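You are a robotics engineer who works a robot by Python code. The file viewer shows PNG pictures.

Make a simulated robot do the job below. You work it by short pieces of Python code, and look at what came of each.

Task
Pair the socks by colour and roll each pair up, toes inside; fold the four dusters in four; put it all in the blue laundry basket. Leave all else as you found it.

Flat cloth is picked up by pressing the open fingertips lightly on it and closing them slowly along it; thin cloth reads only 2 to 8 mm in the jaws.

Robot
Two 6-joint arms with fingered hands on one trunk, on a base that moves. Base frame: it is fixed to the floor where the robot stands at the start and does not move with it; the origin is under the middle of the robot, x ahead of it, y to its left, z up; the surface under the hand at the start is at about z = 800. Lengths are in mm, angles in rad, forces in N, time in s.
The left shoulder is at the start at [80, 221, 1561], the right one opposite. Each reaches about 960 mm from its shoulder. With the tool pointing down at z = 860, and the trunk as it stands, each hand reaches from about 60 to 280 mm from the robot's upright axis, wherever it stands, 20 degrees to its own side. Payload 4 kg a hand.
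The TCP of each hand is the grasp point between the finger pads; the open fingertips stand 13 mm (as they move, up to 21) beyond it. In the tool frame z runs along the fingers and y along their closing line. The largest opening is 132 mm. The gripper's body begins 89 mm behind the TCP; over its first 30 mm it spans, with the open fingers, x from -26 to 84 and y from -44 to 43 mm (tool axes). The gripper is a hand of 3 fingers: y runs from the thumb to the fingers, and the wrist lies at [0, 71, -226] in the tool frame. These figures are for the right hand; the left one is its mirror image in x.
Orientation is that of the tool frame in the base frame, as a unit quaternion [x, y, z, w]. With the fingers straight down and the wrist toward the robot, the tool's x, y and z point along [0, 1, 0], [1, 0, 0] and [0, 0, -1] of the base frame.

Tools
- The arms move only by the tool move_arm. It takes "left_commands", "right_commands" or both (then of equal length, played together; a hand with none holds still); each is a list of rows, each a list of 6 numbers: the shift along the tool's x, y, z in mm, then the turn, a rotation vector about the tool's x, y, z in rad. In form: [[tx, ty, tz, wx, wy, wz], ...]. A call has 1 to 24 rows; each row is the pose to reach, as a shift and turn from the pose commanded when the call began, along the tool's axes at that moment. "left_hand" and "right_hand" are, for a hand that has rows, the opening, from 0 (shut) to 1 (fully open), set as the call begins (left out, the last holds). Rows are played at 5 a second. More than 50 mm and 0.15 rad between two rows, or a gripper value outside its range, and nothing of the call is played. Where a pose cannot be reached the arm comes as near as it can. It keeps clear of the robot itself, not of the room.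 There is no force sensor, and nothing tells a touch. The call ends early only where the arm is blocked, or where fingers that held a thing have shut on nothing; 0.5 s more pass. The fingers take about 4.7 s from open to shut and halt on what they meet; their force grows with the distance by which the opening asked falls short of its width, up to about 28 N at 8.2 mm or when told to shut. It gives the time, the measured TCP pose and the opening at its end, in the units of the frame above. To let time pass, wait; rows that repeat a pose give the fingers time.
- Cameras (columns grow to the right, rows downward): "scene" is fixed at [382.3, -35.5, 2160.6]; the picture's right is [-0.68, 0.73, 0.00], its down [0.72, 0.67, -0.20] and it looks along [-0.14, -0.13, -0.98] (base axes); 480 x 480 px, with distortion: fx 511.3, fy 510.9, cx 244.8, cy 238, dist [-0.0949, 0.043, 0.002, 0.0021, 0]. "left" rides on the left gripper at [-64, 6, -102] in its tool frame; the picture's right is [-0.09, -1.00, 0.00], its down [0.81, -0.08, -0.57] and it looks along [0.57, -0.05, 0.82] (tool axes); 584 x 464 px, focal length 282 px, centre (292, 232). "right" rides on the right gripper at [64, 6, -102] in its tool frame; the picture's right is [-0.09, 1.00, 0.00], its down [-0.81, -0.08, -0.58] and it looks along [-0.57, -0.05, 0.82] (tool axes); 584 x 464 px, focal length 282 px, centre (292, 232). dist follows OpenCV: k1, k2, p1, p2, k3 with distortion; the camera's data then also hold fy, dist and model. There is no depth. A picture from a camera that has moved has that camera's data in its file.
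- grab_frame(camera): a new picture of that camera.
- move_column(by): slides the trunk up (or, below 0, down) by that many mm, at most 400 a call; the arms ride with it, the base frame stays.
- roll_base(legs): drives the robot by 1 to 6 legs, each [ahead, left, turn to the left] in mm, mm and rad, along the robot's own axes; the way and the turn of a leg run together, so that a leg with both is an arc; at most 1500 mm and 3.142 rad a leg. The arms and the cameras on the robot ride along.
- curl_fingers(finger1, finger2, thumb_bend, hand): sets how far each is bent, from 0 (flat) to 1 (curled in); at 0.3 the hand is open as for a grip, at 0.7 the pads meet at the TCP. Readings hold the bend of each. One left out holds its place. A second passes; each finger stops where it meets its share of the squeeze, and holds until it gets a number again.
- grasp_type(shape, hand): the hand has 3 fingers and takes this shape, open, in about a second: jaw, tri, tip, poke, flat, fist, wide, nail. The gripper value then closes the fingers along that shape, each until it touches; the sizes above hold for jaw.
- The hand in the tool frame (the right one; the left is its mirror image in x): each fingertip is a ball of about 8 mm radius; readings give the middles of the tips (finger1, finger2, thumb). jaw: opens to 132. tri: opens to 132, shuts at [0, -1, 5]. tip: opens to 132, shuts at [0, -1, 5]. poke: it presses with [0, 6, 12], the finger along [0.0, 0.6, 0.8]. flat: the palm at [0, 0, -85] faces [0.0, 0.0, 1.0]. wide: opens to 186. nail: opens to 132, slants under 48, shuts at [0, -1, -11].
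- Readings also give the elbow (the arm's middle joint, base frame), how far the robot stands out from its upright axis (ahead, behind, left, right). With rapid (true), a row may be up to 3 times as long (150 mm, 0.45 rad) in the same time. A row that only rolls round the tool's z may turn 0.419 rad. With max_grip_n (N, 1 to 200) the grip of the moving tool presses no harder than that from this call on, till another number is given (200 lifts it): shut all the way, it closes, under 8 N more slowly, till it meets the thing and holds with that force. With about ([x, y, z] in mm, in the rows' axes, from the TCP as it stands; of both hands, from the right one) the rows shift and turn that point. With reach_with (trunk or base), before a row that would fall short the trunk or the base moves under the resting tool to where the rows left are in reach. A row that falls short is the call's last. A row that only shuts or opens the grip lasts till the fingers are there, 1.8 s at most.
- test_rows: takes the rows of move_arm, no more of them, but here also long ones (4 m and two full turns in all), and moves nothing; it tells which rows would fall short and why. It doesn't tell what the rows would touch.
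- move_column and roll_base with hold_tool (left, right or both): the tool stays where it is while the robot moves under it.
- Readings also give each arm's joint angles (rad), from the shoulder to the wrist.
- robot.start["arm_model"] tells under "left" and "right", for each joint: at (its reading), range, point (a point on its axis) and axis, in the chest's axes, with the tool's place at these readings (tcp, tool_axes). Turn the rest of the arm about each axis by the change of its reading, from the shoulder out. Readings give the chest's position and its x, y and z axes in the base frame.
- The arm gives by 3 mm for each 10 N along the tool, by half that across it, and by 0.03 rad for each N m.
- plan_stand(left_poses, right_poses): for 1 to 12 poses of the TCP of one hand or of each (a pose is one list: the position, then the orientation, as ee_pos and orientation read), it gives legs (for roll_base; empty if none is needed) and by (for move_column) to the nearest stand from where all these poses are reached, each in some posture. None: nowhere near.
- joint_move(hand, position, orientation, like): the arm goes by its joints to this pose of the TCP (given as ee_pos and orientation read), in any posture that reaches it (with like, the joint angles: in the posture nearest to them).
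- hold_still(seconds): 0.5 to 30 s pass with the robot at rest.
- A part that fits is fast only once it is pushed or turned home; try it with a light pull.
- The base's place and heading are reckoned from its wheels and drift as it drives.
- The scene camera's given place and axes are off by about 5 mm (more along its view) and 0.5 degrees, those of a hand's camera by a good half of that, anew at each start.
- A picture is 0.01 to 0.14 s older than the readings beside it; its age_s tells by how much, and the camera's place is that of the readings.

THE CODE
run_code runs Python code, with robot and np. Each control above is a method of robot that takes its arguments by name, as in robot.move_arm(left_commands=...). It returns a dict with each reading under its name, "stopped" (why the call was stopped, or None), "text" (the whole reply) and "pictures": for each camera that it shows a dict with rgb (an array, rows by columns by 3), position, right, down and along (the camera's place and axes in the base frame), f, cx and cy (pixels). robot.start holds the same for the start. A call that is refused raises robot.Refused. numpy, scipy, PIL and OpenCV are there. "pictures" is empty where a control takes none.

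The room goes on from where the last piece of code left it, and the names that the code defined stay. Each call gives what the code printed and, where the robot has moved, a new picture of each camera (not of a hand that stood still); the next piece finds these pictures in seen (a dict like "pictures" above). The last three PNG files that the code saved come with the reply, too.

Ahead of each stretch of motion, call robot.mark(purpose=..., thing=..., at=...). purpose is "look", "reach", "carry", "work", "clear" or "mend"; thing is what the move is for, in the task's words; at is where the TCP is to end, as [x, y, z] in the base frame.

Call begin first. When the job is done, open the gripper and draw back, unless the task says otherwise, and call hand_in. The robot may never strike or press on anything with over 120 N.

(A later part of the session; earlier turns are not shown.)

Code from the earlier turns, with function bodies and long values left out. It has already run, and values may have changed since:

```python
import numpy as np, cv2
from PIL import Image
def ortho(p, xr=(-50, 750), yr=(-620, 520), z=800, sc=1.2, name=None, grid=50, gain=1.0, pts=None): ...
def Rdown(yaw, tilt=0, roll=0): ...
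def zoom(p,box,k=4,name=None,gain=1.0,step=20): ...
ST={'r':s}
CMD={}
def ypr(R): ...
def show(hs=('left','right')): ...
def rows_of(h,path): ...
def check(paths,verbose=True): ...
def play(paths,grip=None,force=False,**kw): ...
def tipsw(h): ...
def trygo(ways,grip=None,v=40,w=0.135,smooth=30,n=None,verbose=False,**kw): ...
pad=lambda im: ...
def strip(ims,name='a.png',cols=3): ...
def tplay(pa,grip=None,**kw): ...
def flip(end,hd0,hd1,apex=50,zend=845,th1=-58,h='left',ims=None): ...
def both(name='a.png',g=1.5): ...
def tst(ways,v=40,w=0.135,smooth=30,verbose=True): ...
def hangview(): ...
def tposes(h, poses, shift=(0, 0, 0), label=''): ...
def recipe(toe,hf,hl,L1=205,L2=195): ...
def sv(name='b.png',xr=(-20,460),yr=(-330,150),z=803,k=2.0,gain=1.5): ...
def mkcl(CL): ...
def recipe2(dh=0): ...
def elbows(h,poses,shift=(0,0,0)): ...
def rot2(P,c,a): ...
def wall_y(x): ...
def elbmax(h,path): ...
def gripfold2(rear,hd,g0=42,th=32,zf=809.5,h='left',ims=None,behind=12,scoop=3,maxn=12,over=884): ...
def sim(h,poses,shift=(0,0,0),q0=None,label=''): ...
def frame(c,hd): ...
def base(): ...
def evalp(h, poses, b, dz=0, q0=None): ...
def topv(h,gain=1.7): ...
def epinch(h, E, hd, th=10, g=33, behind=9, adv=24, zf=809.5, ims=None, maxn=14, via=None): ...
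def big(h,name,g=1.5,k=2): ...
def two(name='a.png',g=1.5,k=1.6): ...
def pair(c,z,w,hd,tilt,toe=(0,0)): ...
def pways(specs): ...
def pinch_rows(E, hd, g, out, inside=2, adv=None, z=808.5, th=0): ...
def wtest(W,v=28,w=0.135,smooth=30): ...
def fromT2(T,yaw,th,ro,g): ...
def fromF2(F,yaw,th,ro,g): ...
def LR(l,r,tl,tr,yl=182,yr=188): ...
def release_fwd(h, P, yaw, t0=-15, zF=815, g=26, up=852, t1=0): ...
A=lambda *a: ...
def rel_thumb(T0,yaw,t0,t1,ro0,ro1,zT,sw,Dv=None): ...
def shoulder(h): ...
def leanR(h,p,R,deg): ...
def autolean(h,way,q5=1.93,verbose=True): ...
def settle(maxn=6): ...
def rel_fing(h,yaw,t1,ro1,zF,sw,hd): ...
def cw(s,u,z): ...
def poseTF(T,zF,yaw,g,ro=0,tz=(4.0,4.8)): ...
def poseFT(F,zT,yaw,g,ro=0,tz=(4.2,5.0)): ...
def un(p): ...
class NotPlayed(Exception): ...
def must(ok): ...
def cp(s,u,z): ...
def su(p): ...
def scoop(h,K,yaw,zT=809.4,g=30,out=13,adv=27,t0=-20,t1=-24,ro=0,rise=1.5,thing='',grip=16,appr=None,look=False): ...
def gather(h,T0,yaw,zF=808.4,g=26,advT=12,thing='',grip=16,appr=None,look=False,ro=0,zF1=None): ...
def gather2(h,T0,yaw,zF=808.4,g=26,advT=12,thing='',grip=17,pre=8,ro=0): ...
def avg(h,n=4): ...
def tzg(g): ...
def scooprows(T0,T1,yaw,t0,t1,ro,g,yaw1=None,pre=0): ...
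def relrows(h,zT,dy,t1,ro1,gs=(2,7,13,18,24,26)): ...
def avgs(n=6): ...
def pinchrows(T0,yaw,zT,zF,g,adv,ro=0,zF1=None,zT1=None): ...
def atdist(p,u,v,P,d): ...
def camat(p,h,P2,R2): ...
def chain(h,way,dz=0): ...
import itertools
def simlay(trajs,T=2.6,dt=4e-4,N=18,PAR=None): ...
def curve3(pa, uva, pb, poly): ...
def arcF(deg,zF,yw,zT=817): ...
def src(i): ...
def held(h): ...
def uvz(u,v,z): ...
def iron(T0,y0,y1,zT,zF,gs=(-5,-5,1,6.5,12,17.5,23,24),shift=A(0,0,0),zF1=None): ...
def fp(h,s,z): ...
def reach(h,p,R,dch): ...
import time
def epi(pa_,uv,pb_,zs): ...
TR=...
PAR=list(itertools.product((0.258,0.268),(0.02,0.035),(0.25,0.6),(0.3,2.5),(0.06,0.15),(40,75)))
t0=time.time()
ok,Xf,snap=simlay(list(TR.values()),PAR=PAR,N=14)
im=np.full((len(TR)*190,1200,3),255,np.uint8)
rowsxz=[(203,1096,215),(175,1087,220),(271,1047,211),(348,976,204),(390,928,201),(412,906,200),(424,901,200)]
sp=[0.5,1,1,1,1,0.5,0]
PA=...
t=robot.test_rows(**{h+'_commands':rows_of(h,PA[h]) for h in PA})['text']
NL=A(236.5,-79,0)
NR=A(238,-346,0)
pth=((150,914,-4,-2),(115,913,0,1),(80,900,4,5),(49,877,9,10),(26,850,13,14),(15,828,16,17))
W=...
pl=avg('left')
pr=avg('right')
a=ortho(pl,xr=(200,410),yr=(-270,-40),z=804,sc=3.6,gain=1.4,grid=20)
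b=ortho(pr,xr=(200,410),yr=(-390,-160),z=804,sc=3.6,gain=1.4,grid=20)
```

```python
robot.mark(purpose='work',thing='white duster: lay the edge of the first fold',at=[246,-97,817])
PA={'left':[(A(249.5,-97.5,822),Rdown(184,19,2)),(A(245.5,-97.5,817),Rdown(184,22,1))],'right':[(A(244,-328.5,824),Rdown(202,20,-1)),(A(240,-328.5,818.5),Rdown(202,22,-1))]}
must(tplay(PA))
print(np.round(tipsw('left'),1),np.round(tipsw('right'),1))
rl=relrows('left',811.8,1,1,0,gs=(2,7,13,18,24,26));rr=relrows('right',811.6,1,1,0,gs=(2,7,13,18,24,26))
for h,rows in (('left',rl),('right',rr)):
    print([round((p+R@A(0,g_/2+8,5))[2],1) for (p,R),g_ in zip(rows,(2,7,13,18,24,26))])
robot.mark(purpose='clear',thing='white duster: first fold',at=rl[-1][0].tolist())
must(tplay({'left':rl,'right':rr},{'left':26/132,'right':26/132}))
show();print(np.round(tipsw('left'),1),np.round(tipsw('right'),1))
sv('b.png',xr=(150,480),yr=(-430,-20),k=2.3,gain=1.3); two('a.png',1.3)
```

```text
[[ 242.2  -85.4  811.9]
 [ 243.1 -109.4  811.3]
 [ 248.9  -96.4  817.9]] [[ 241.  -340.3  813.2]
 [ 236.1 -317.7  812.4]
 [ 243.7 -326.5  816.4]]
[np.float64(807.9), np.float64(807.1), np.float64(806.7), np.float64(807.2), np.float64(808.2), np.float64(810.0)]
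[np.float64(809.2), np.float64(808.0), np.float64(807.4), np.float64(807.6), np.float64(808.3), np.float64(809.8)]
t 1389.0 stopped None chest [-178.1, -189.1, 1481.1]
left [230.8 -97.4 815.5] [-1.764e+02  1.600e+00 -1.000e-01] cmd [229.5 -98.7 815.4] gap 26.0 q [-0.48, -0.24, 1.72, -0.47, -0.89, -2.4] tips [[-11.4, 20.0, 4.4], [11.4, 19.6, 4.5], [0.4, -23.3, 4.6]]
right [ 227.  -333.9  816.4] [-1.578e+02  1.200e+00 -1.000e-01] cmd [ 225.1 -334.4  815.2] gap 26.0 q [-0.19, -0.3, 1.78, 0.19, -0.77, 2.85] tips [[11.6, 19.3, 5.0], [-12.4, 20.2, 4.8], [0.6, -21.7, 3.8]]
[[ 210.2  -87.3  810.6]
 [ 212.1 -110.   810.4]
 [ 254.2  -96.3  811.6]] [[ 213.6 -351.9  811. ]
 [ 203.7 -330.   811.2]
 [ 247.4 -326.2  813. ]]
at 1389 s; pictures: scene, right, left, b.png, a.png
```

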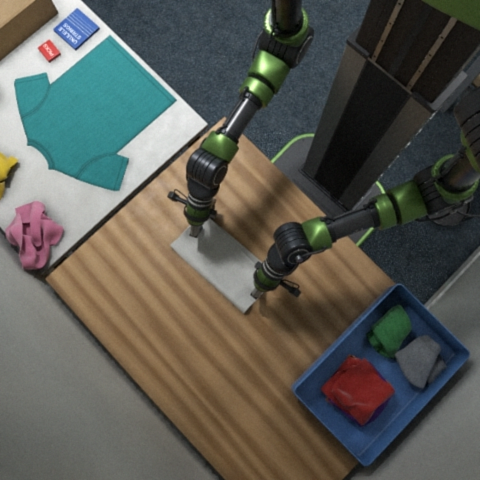

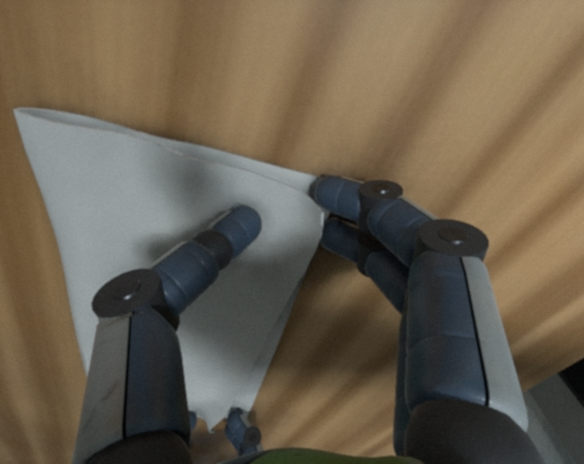

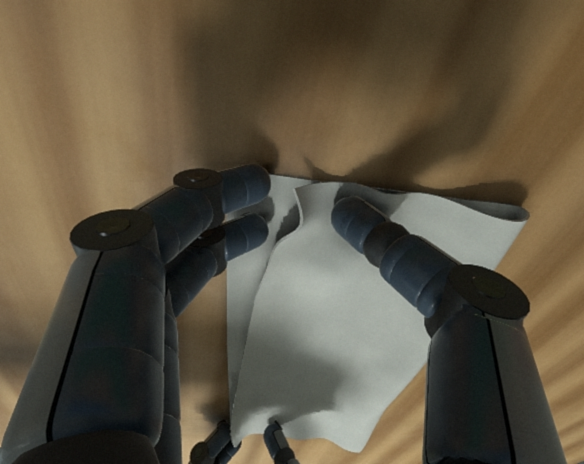

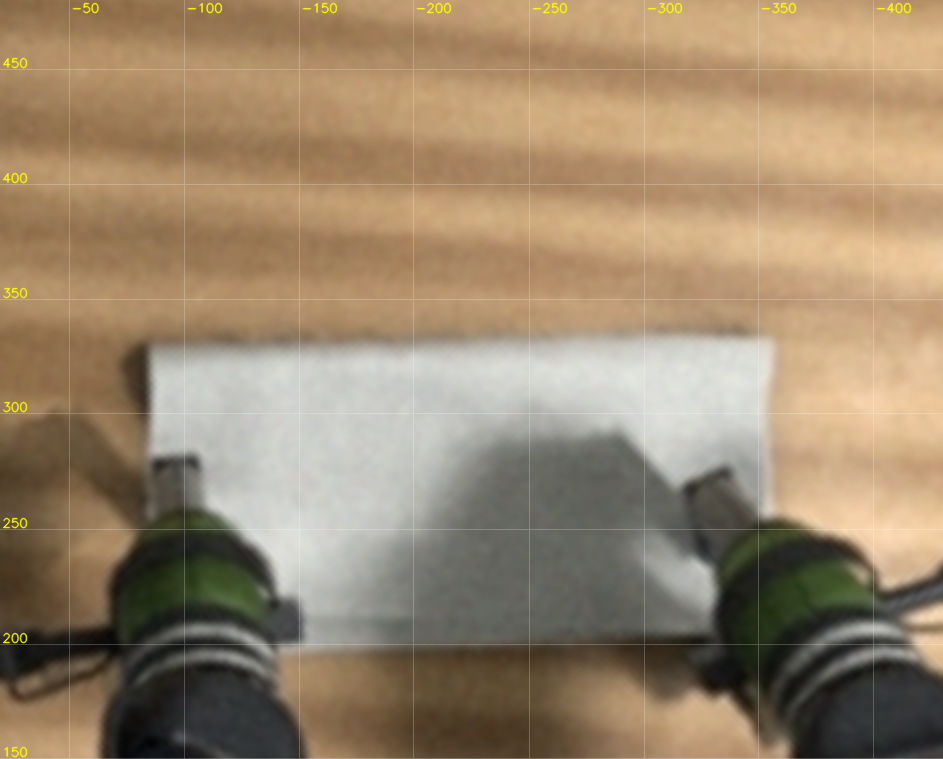

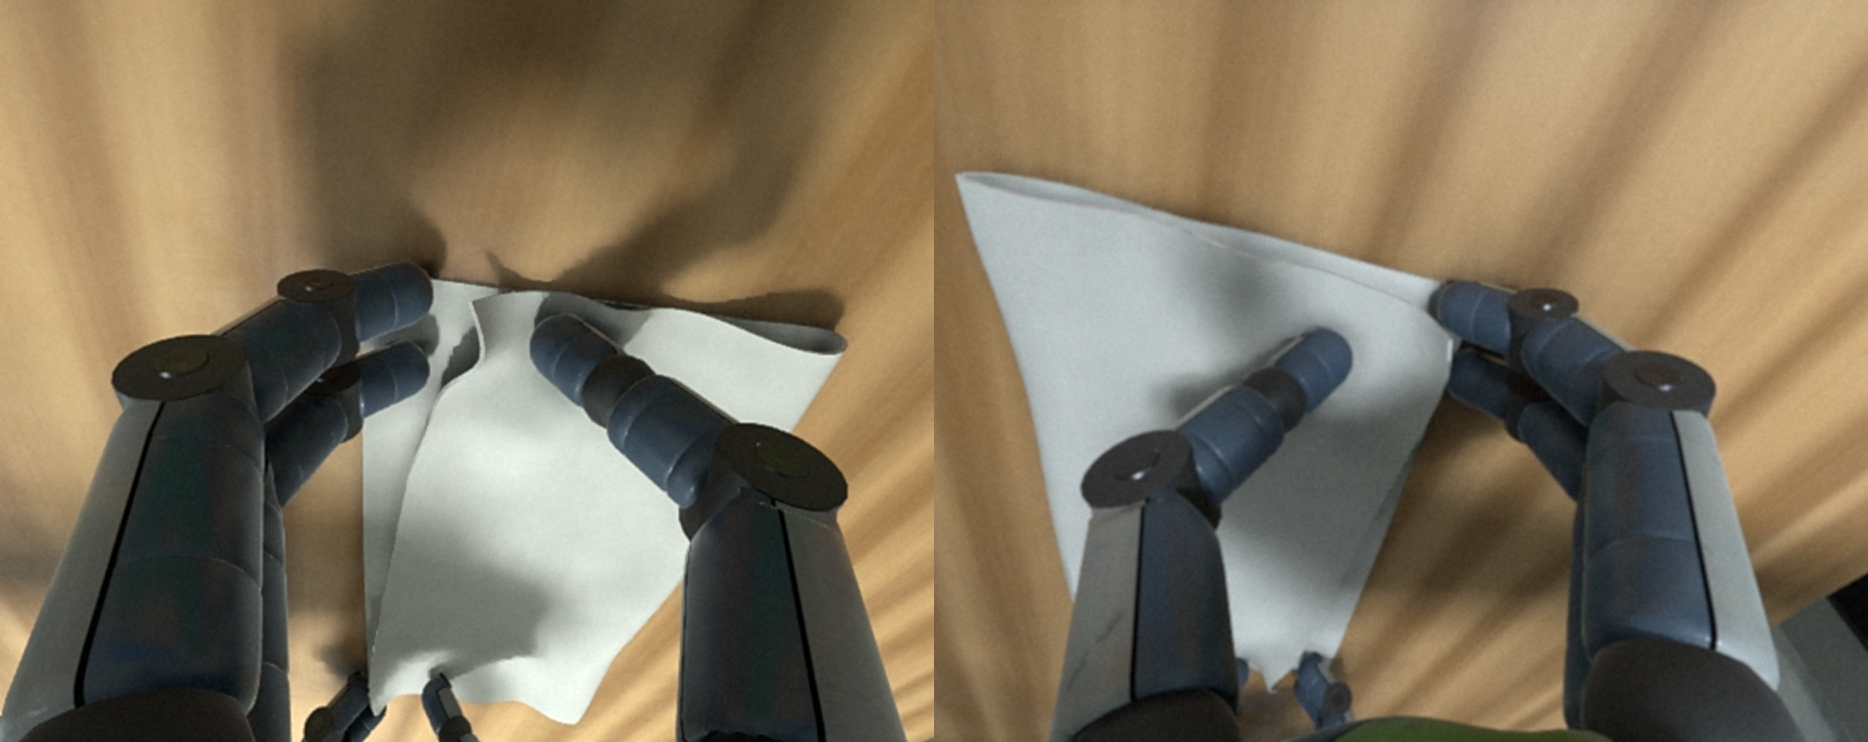

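```python
robot.mark(purpose='clear',thing='white duster: first fold',at=(CMD['left'][0]+A(6,0,42)).tolist())
W={h:[(CMD[h][0]+A(1,0,14),CMD[h][1]),(CMD[h][0]+A(6,0,42),CMD[h][1])] for h in ('left','right')}
must(trygo(W,v=14,smooth=6))
pl=avg('left');pr=avg('right')
a=ortho(pl,xr=(170,370),yr=(-270,-50),z=805,sc=3.8,gain=1.4,grid=20);b=ortho(pr,xr=(170,370),yr=(-390,-170),z=805,sc=3.8,gain=1.4,grid=20)
Image.fromarray(np.hstack([a,b])).save('c.png')
two('a.png',1.3)
ortho(avgs(),xr=(160,380),yr=(-400,-40),z=805,sc=3,gain=1.3,grid=20,name='b.png')
```

```text
at 1390 s; pictures: scene, right, left, c.png, a.png, b.png
```

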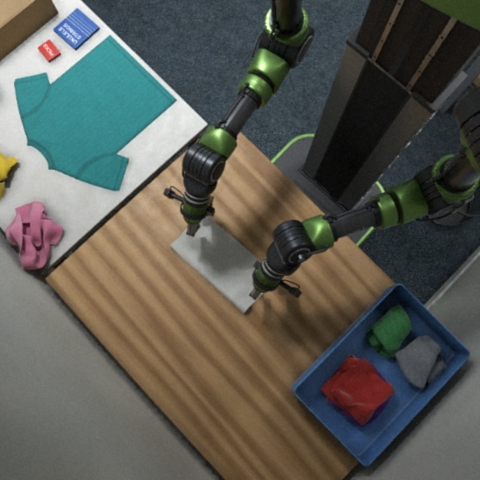

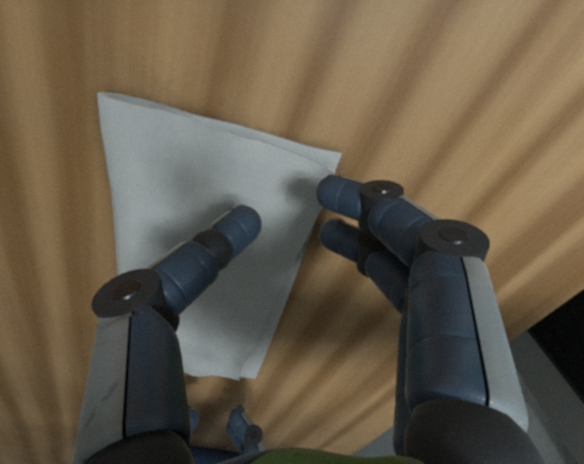

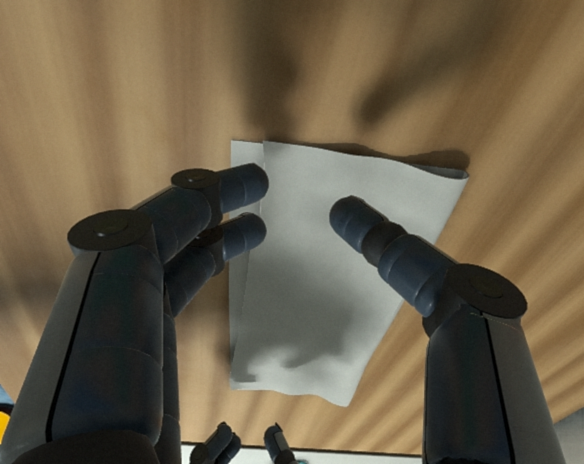

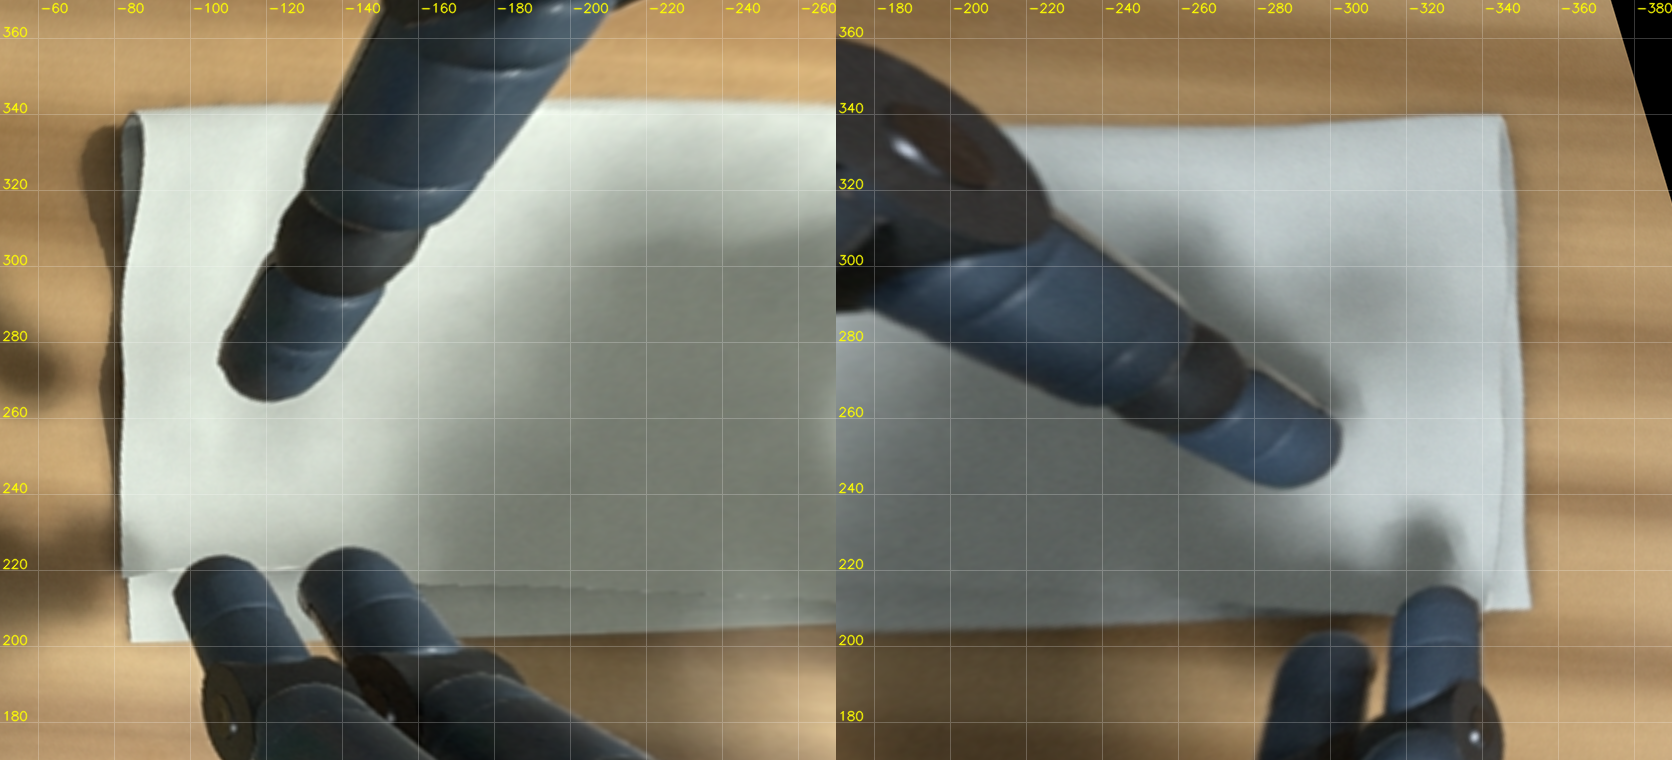

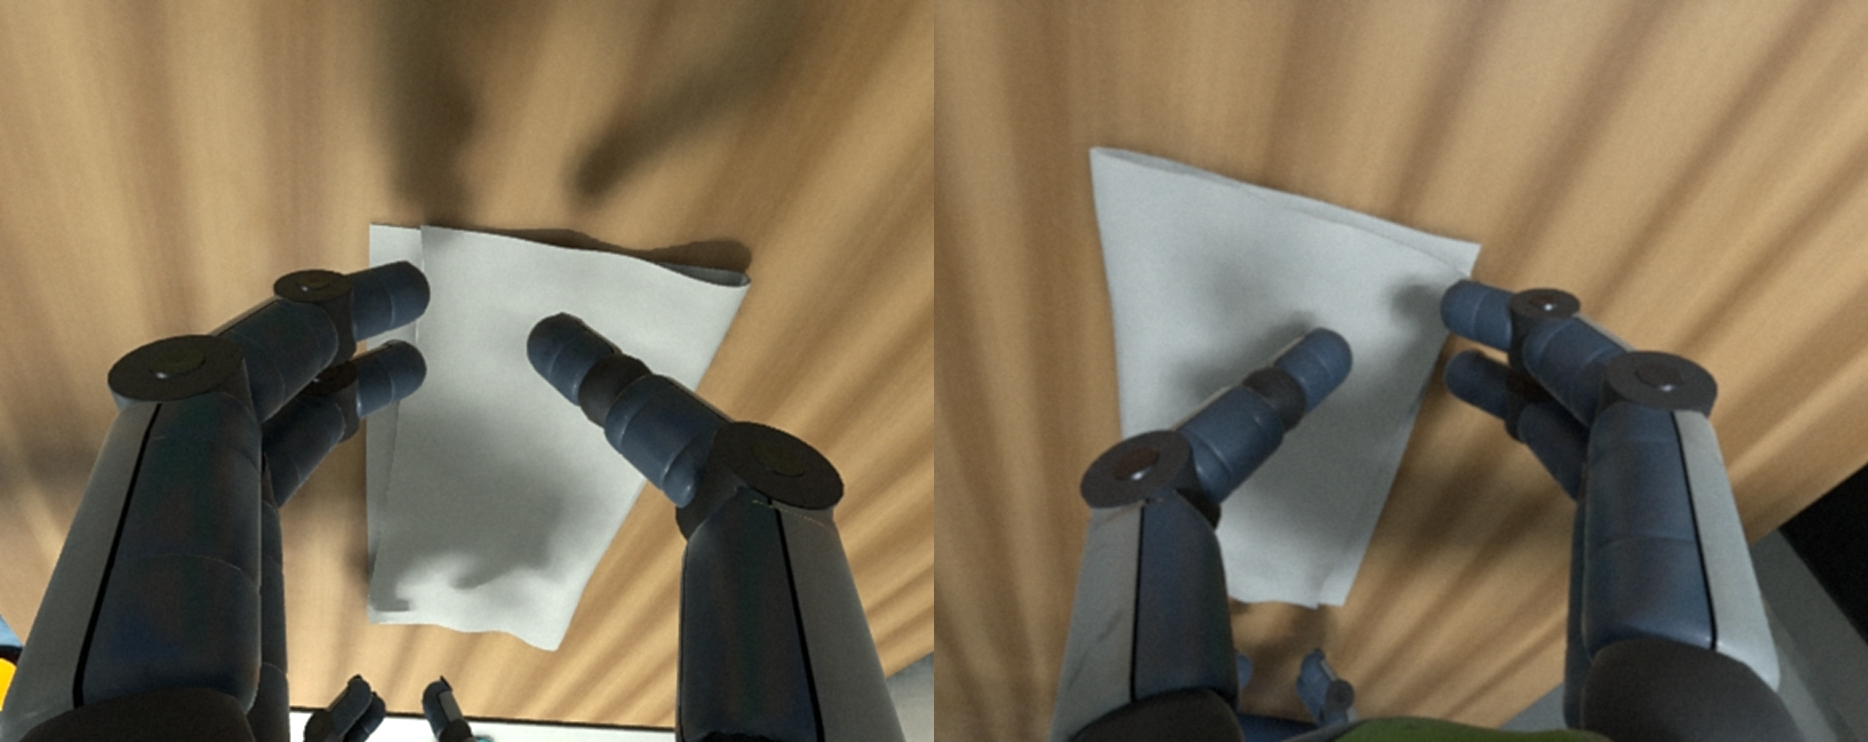

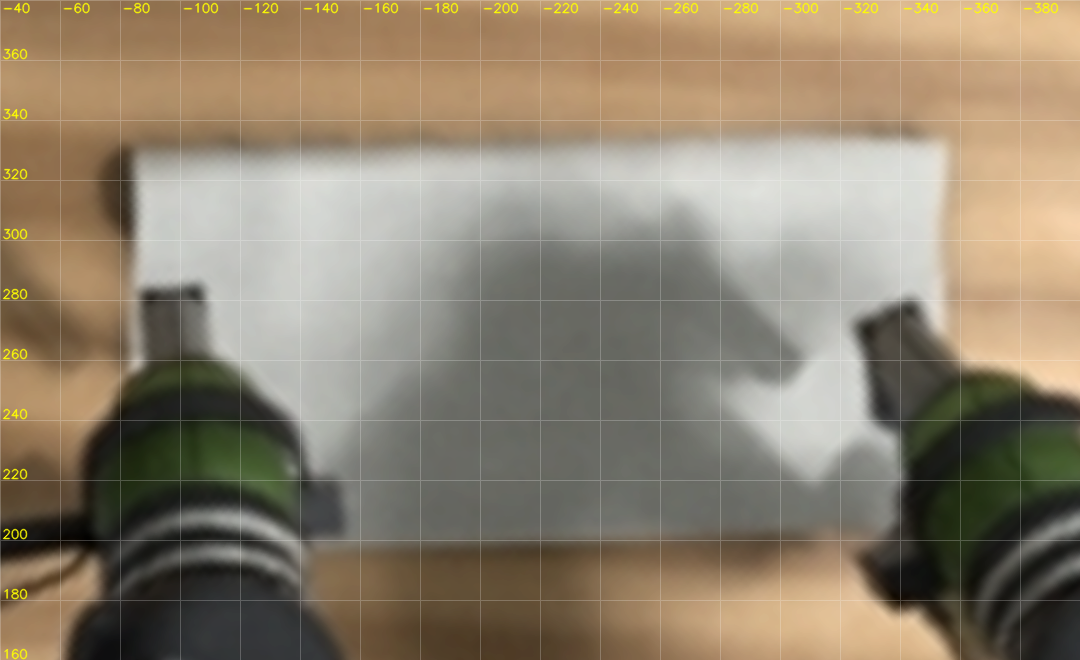

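```python
gR=33;FR=A(318,-118,0)
PR,RR=poseFT(FR+A(0,0,832),828,273,gR,0,(4.0,4.7))
pl0,Rl0=CMD['left'];pr0,Rr0=CMD['right']
WL=[(A(216,-92,864),Rdown(226,-5,5)),(A(192,-86,866),Rdown(272,-10,12))]
WR=[(A(290,-265,868),Rdown(232,-2,-2)),(A(320,-185,868),Rdown(258,-2,-4)),(PR+A(0,-8,22),Rdown(271,-4,-2)),(PR,RR)]
print(PR,ypr(RR))
robot.mark(purpose='reach',thing='white duster: left end, for the second fold',at=PR.tolist())
if wtest({'left':WL,'right':WR},v=30): must(trygo({'left':WL,'right':WR},{'left':33/132,'right':33/132},v=30))
show();pl=avg('left');pr=avg('right')
a=ortho(pl,xr=(180,360),yr=(-240,-40),z=805,sc=4.2,gain=1.4,grid=20);b=ortho(pr,xr=(180,360),yr=(-240,-40),z=805,sc=4.2,gain=1.4,grid=20,pts=tipsw('right'))
Image.fromarray(np.hstack([a,b])).save('c.png');two('a.png',1.3,1.5)
```

```text
[316.70032451 -93.20071437 834.37618933] [-87.   -5.4   0. ]
left n 13 err 0.3@12 margin 0.22 dq 0.14 step 4 0.131 zmin 858 wrist xmax 166 ymax -106 zmin 1083 qend [-0.55, -0.25, 1.89, -0.55, -1.78, -0.97]
right n 13 err 0.0@11 margin 0.20 dq 0.11 step 27 0.120 zmin 834 wrist xmax 325 ymax -142 zmin 1066 qend [-0.57, 0.35, 1.11, 0.56, -1.19, 1.94]
    ['every row is in reach'] (285, array([-146.,   62., 1108.]))
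t 1394.2 stopped None chest [-176.9, -188.1, 1481.0]
left [191.9 -83.8 864.8] [-88.4 -10.   12.5] cmd [192. -86. 866.] gap 32.5 q [-0.55, -0.26, 1.9, -0.55, -1.77, -0.97] tips [[-11.6, 23.4, 5.4], [11.6, 24.1, 5.6], [-0.2, -26.4, 3.8]]
right [317.5 -92.4 835.6] [-86.9  -5.4  -0.1] cmd [316.7 -93.2 834.4] gap 33.2 q [-0.57, 0.34, 1.13, 0.56, -1.2, 1.95] tips [[12.8, 24.2, 5.0], [-11.6, 24.0, 6.0], [-0.4, -26.1, 4.2]]
at 1394 s; pictures: scene, right, left, c.png, a.png
```

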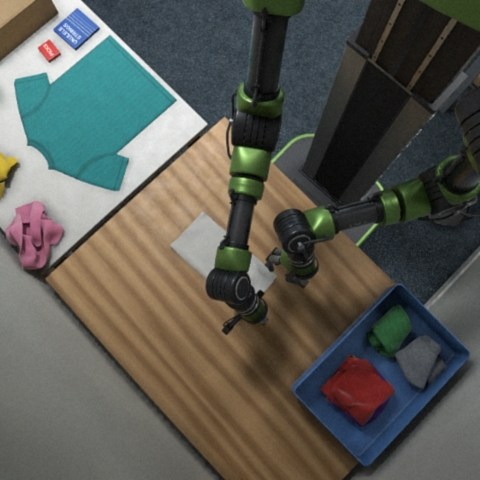

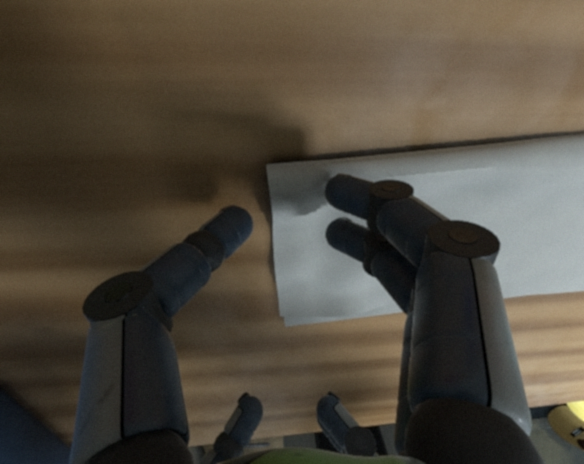

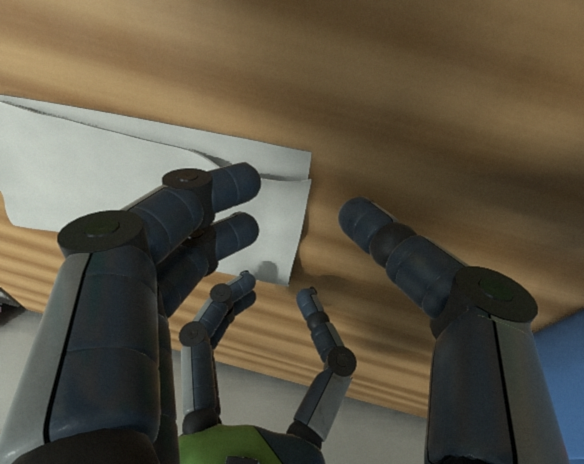

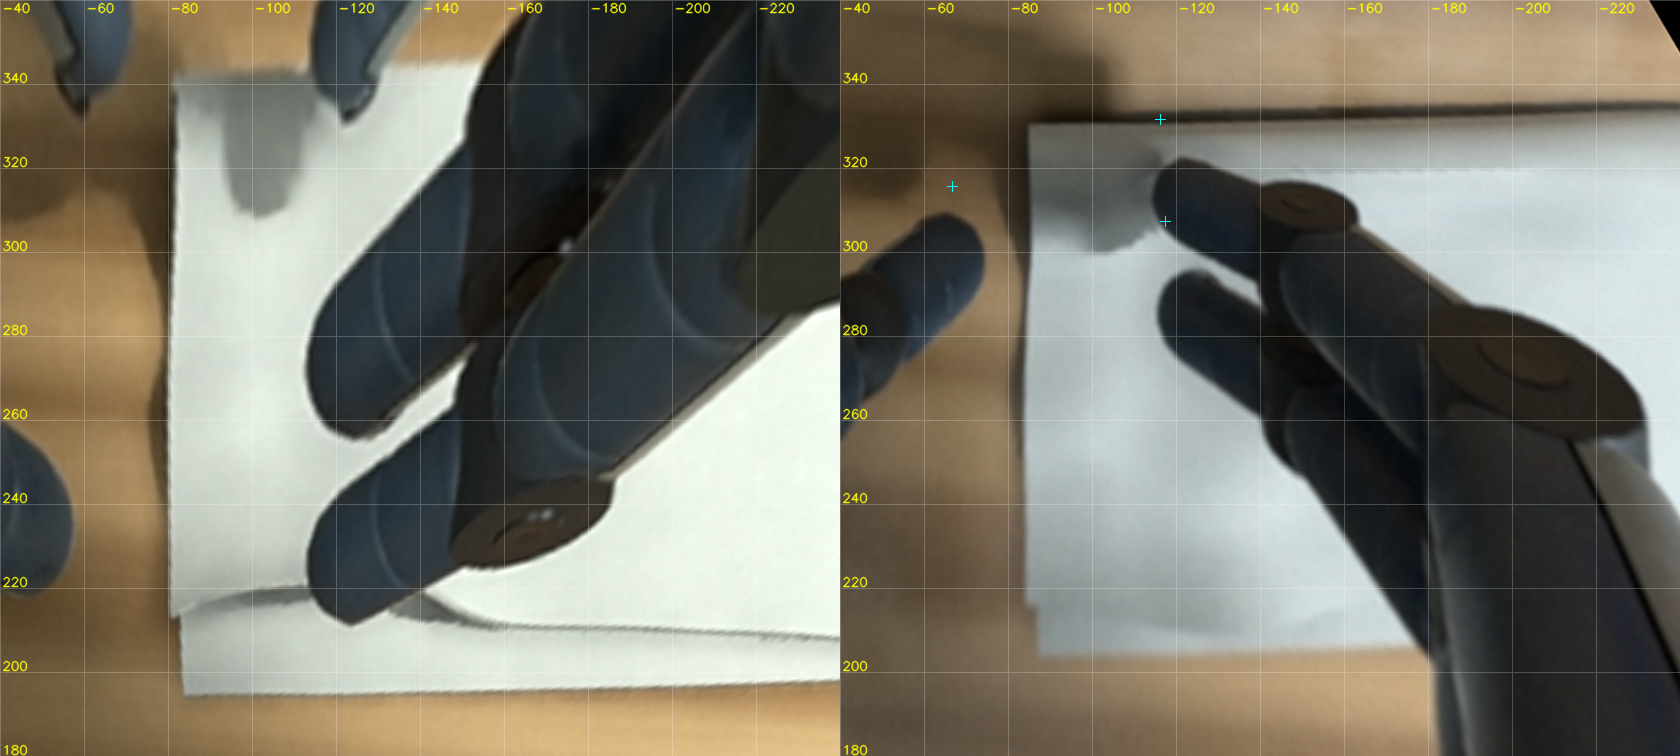

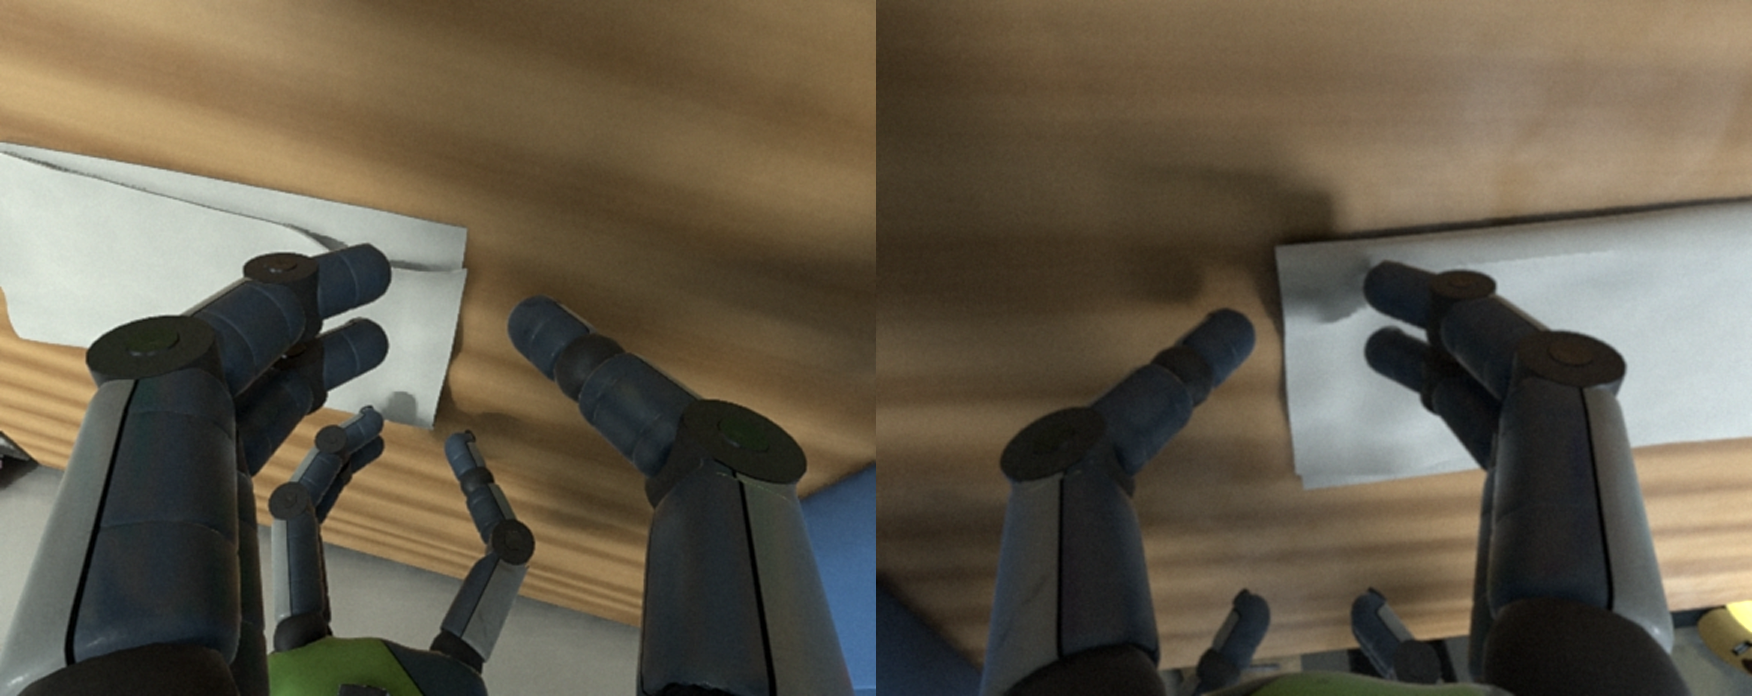

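```python
F=A(315.5,-118.5,809.2);g=32;yw=273
P,R=poseFT(F,806.9,yw,g,0,(4.4,5.2))
robot.mark(purpose='reach',thing='white duster: spine end',at=P.tolist())
must(tplay({'right':[(P+A(0,0,9),R),(P+A(0,0,2),R),(P,R)]}))
print(np.round(tipsw('right'),1));i0=zoom(avg('right',2),(180,100,420,340),4,gain=1.7,step=20)
n=6;rows=[]
for i in range(n+2):
    gg=max(-1,g-5.6*(i+1));k=min(1,(i+1)/n)
    Fi=F+A(0,1.5*k,2.2*k*k);rows.append(poseFT(Fi,806.7+1.3*k**3,yw,gg,0,(4.3,5.0)))
robot.mark(purpose='work',thing='white duster: pinch the spine end',at=rows[-1][0].tolist())
must(tplay({'right':rows},{'right':0},max_grip_n=17))
show(('right',));print(np.round(tipsw('right'),1),held('right'))
strip([zoom(avg('right'),(180,100,420,340),4,gain=1.8,step=20),zoom(avg('left'),(170,150,350,330),5.333,gain=1.4,step=20)],'a.png',2)
```

```text
[[ 329.1 -117.   812.4]
 [ 304.7 -118.2  811.4]
 [ 314.   -68.7  810.9]]
t 1397.6 stopped None chest [-177.2, -188.0, 1481.1]
right [ 316.5 -106.8  817.7] [-86.9 -14.8  -0.1] cmd [ 315.1 -108.5  814.3] gap 0.0 q [-0.62, 0.39, 1.02, 0.4, -1.19, 2.02] tips [[12.1, 2.7, 4.5], [-12.2, 3.1, 6.0], [-0.1, -6.7, 3.9]]
[[ 328.8 -109.9  814. ]
 [ 304.6 -112.   812.7]
 [ 316.1 -101.3  812.2]] 9.600000000000001
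at 1398 s; pictures: scene, right, a.png
```

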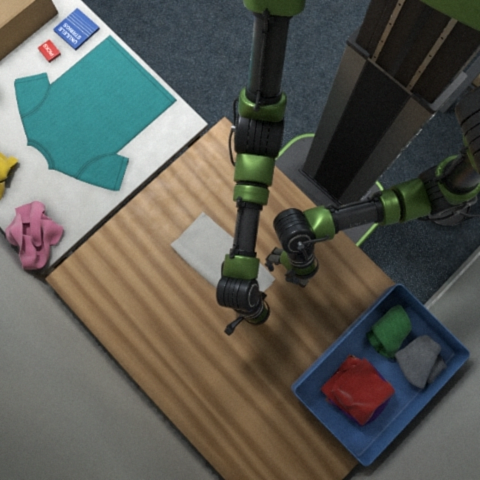

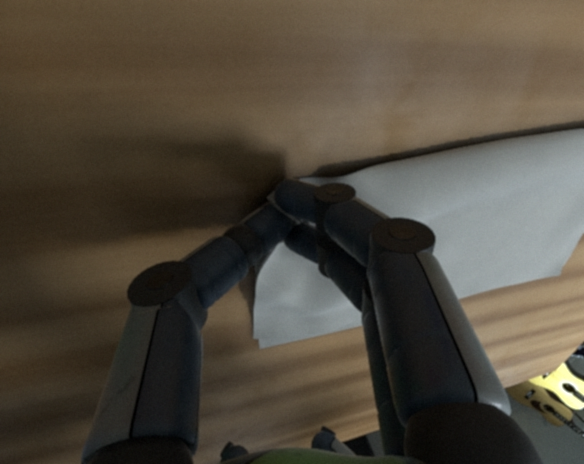

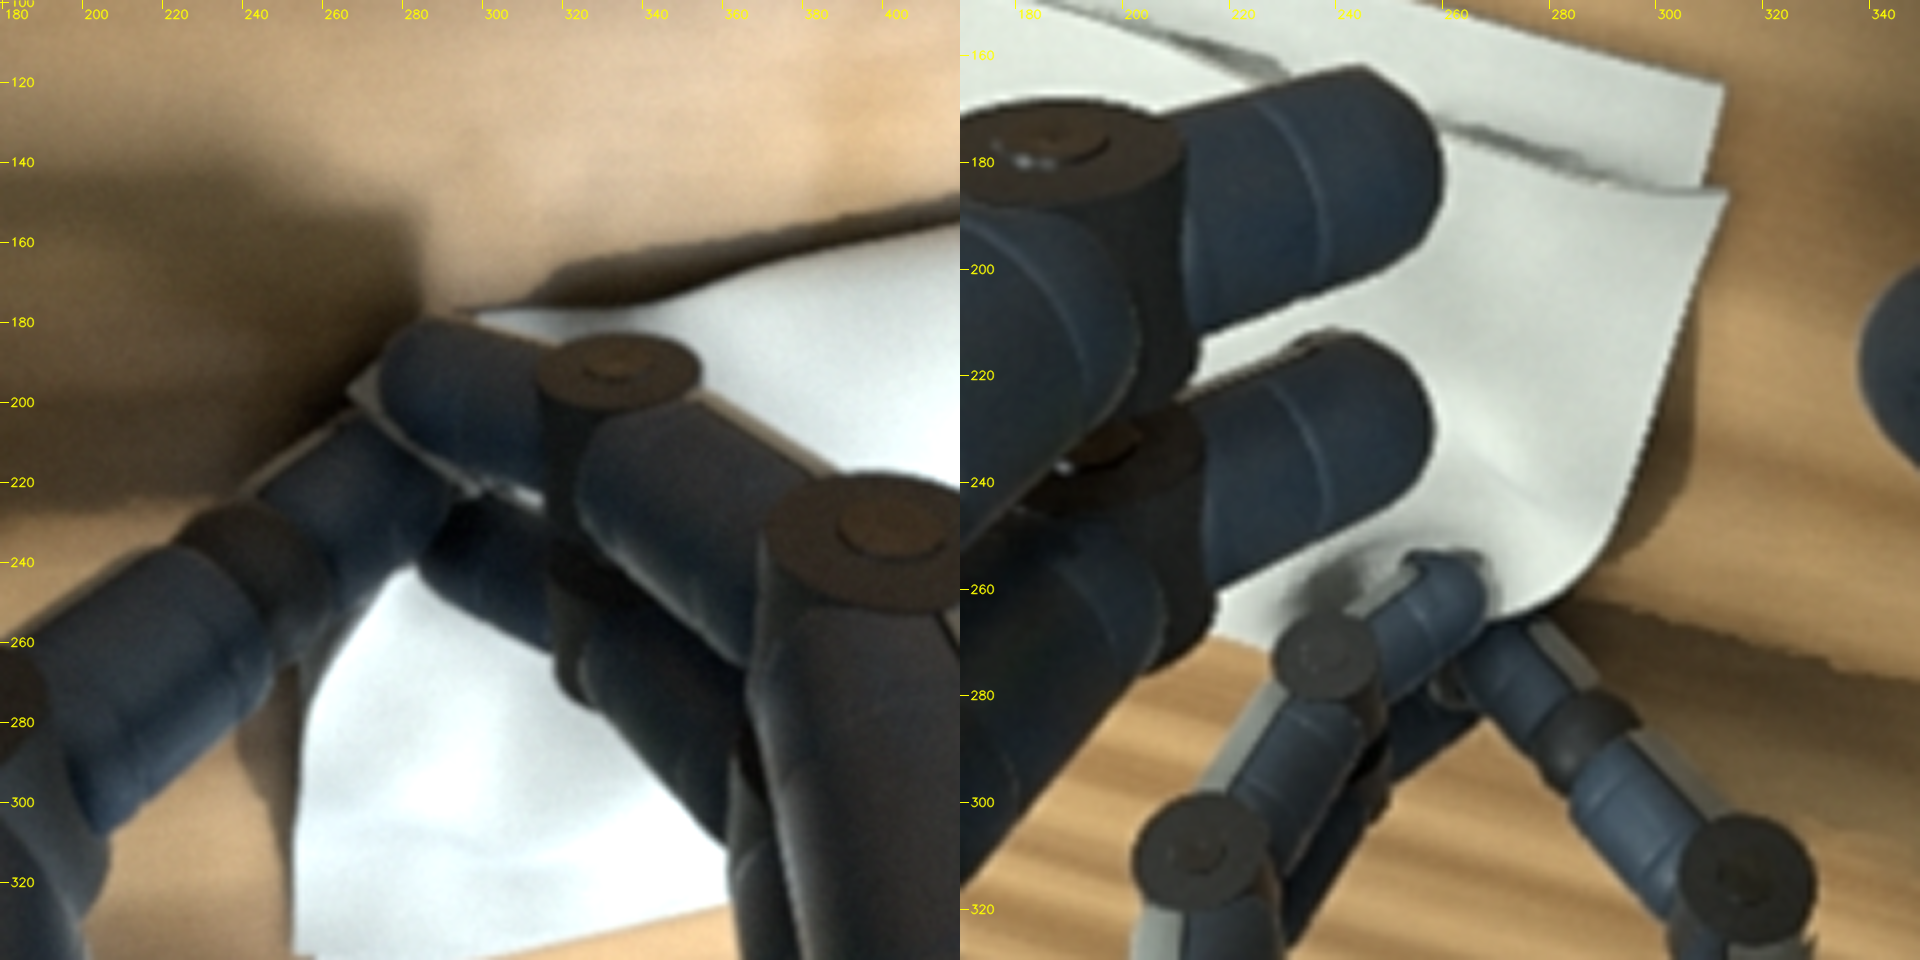

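```python
p0,R0=CMD['right']
robot.mark(purpose='work',thing='white duster: raise the spine end',at=(p0+A(0,5,17)).tolist())
must(trygo({'right':[(p0+A(0,1,9),Rdown(273,-10,-4)),(p0+A(0,5,17),Rdown(274,7,-17))]},v=8,smooth=6))
show(('right',));print(np.round(tipsw('right'),1),held('right'))
pl=avg('left');pr=avg('right')
strip([zoom(pr,(180,100,420,380),3.4,gain=1.8,step=20),zoom(pl,(170,140,350,330),5,gain=1.4,step=20)],'a.png',2)
a=ortho(pl,xr=(180,360),yr=(-240,-40),z=804,sc=4.2,gain=1.4,grid=20);b=ortho(pr,xr=(180,360),yr=(-240,-40),z=804,sc=4.2,gain=1.4,grid=20,pts=tipsw('right'))
Image.fromarray(np.hstack([a,b])).save('c.png')
```

```text
t 1399.3 stopped None chest [-176.6, -188.1, 1481.0]
right [ 315.9 -103.   832.5] [-85.8   7.1 -17. ] cmd [ 315.1 -103.5  831.3] gap 0.0 q [-0.42, 0.51, 0.78, 0.89, -1.35, 1.77] tips [[12.1, 2.7, 4.5], [-11.7, 0.3, 4.9], [0.7, -6.4, 2.7]]
[[ 326.2 -104.   824.4]
 [ 303.3 -104.1  831.2]
 [ 315.3  -96.3  830.5]] 7.9
at 1399 s; pictures: scene, right, a.png, c.png
```

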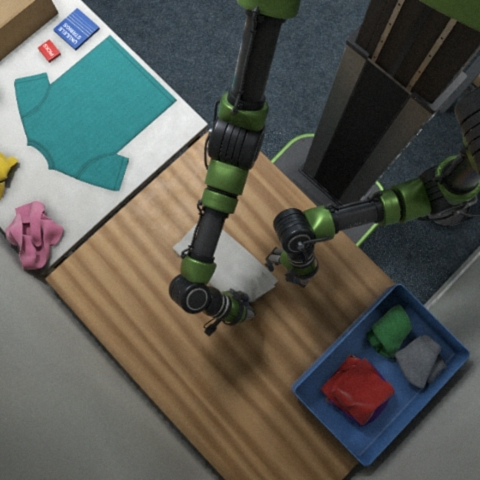

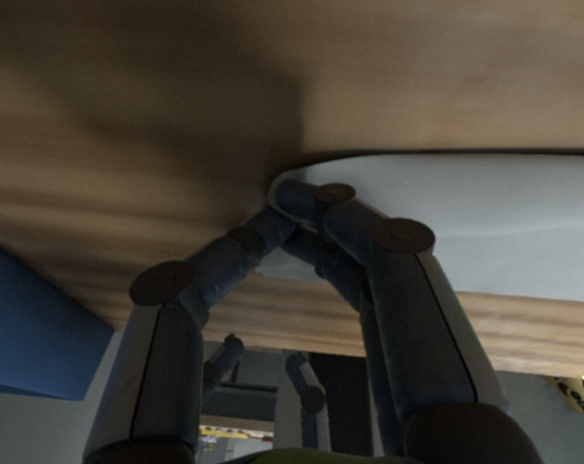

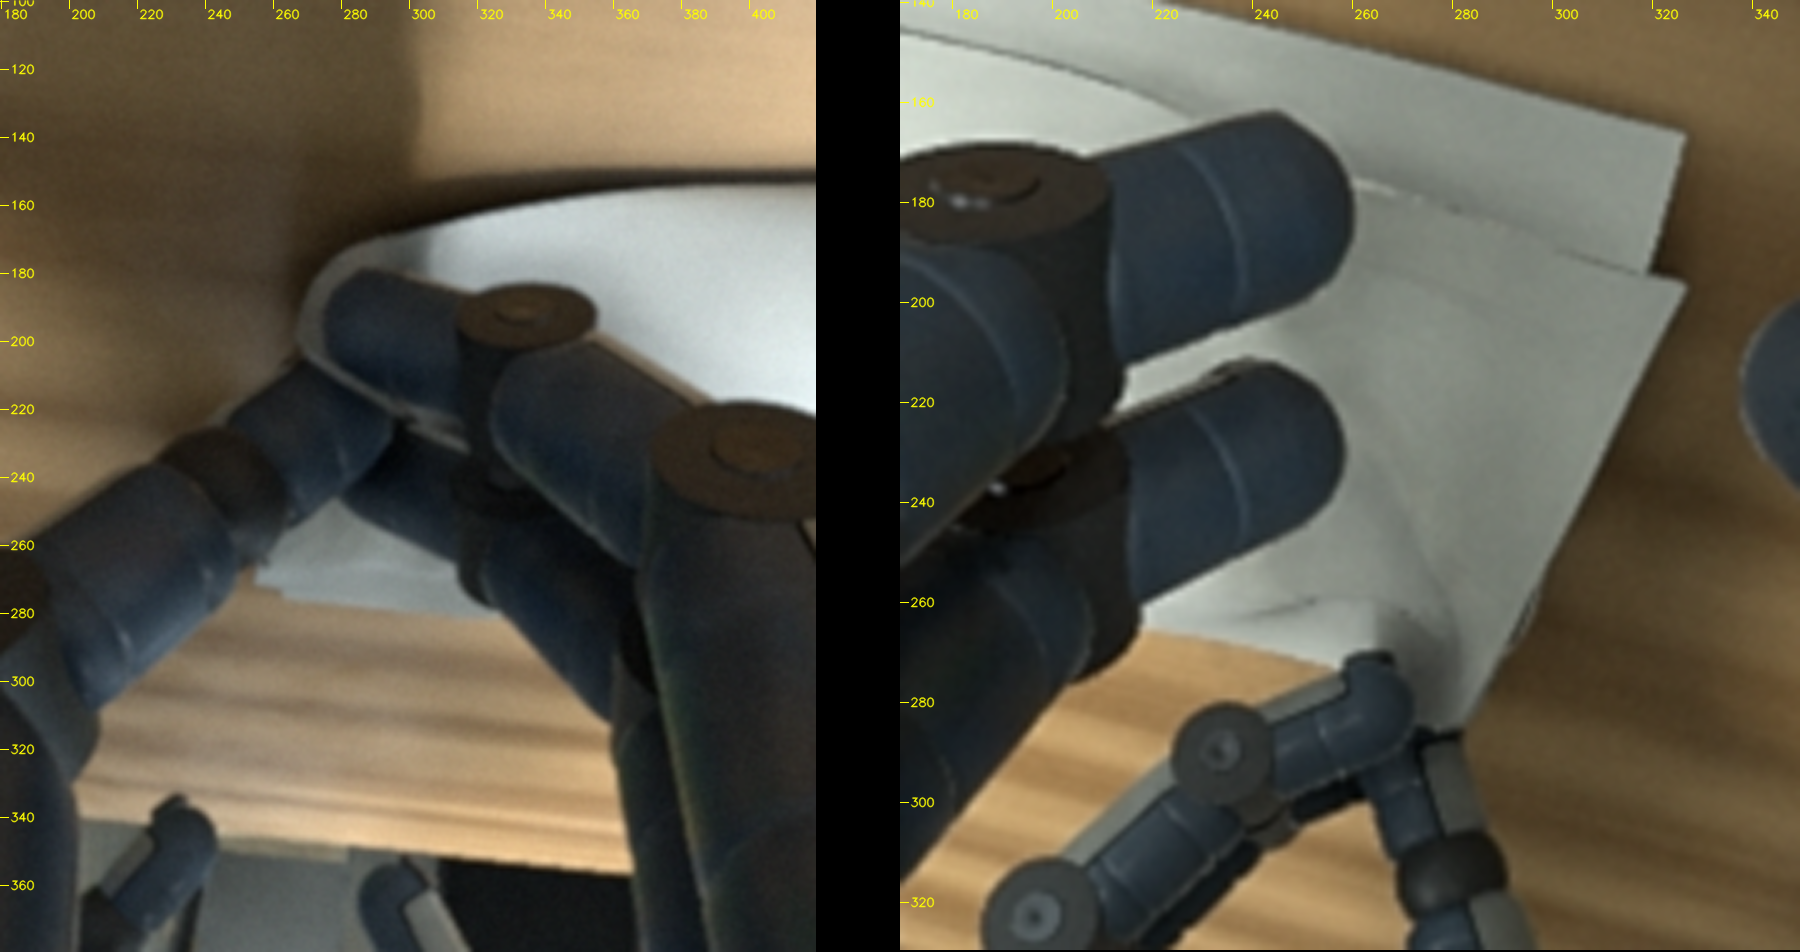

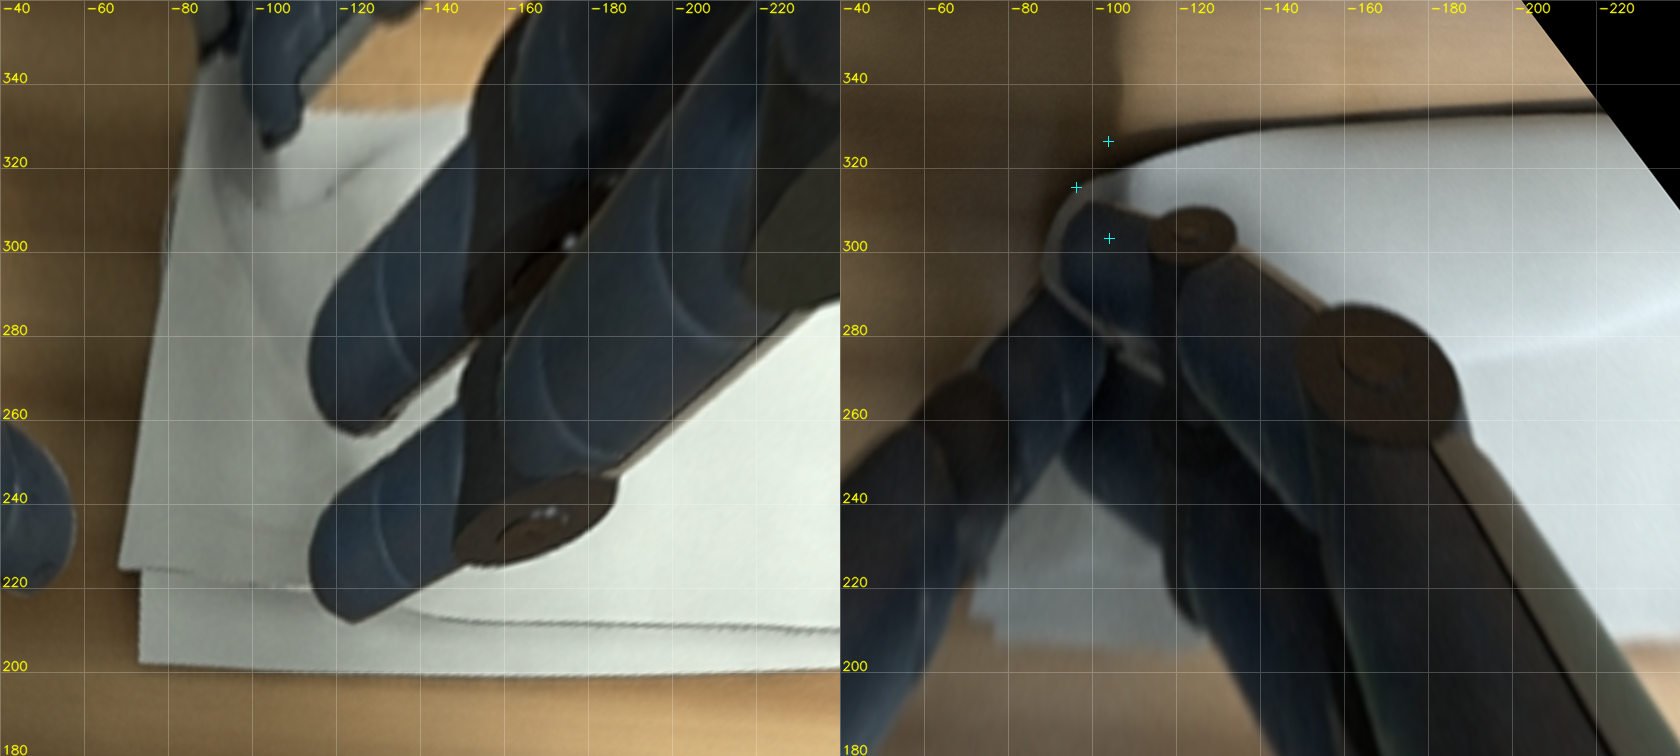

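```python
F=A(237,-105.5,809.4);g=32;yw=270
P,R=poseFT(F,807.0,yw,g,0,(4.6,5.2))
robot.mark(purpose='reach',thing='white duster: open corner',at=P.tolist())
W={'left':[(A(220,-78,846),Rdown(271,-6,5)),(P+A(0,0,12),R),(P,R)]}
if wtest(W,v=14,smooth=10): must(trygo(W,v=14,smooth=10))
print(np.round(tipsw('left'),1),ST['r']['right_fingertips'])
strip([zoom(avg('left',2),(190,100,410,350),4,gain=1.7,step=20),zoom(avg('right',2),(180,200,360,380),5.55,gain=2.2,step=20)],'a.png',2)
```

```text
left n 7 err 0.1@6 margin 0.19 dq 0.08 step 12 0.050 zmin 813 wrist xmax 237 ymax -120 zmin 1043 qend [-0.47, 0.0, 1.49, -0.57, -1.78, -1.14]
    ['every row is in reach'] (290, array([-137.,   57., 1106.]))
[[ 225.1 -102.7  811.3]
 [ 248.3 -103.5  811.4]
 [ 237.5  -54.4  809.8]] [[12.1, 2.7, 4.5], [-11.7, 0.3, 4.9], [0.7, -6.4, 2.7]]
at 1401 s; pictures: scene, left, a.png
```

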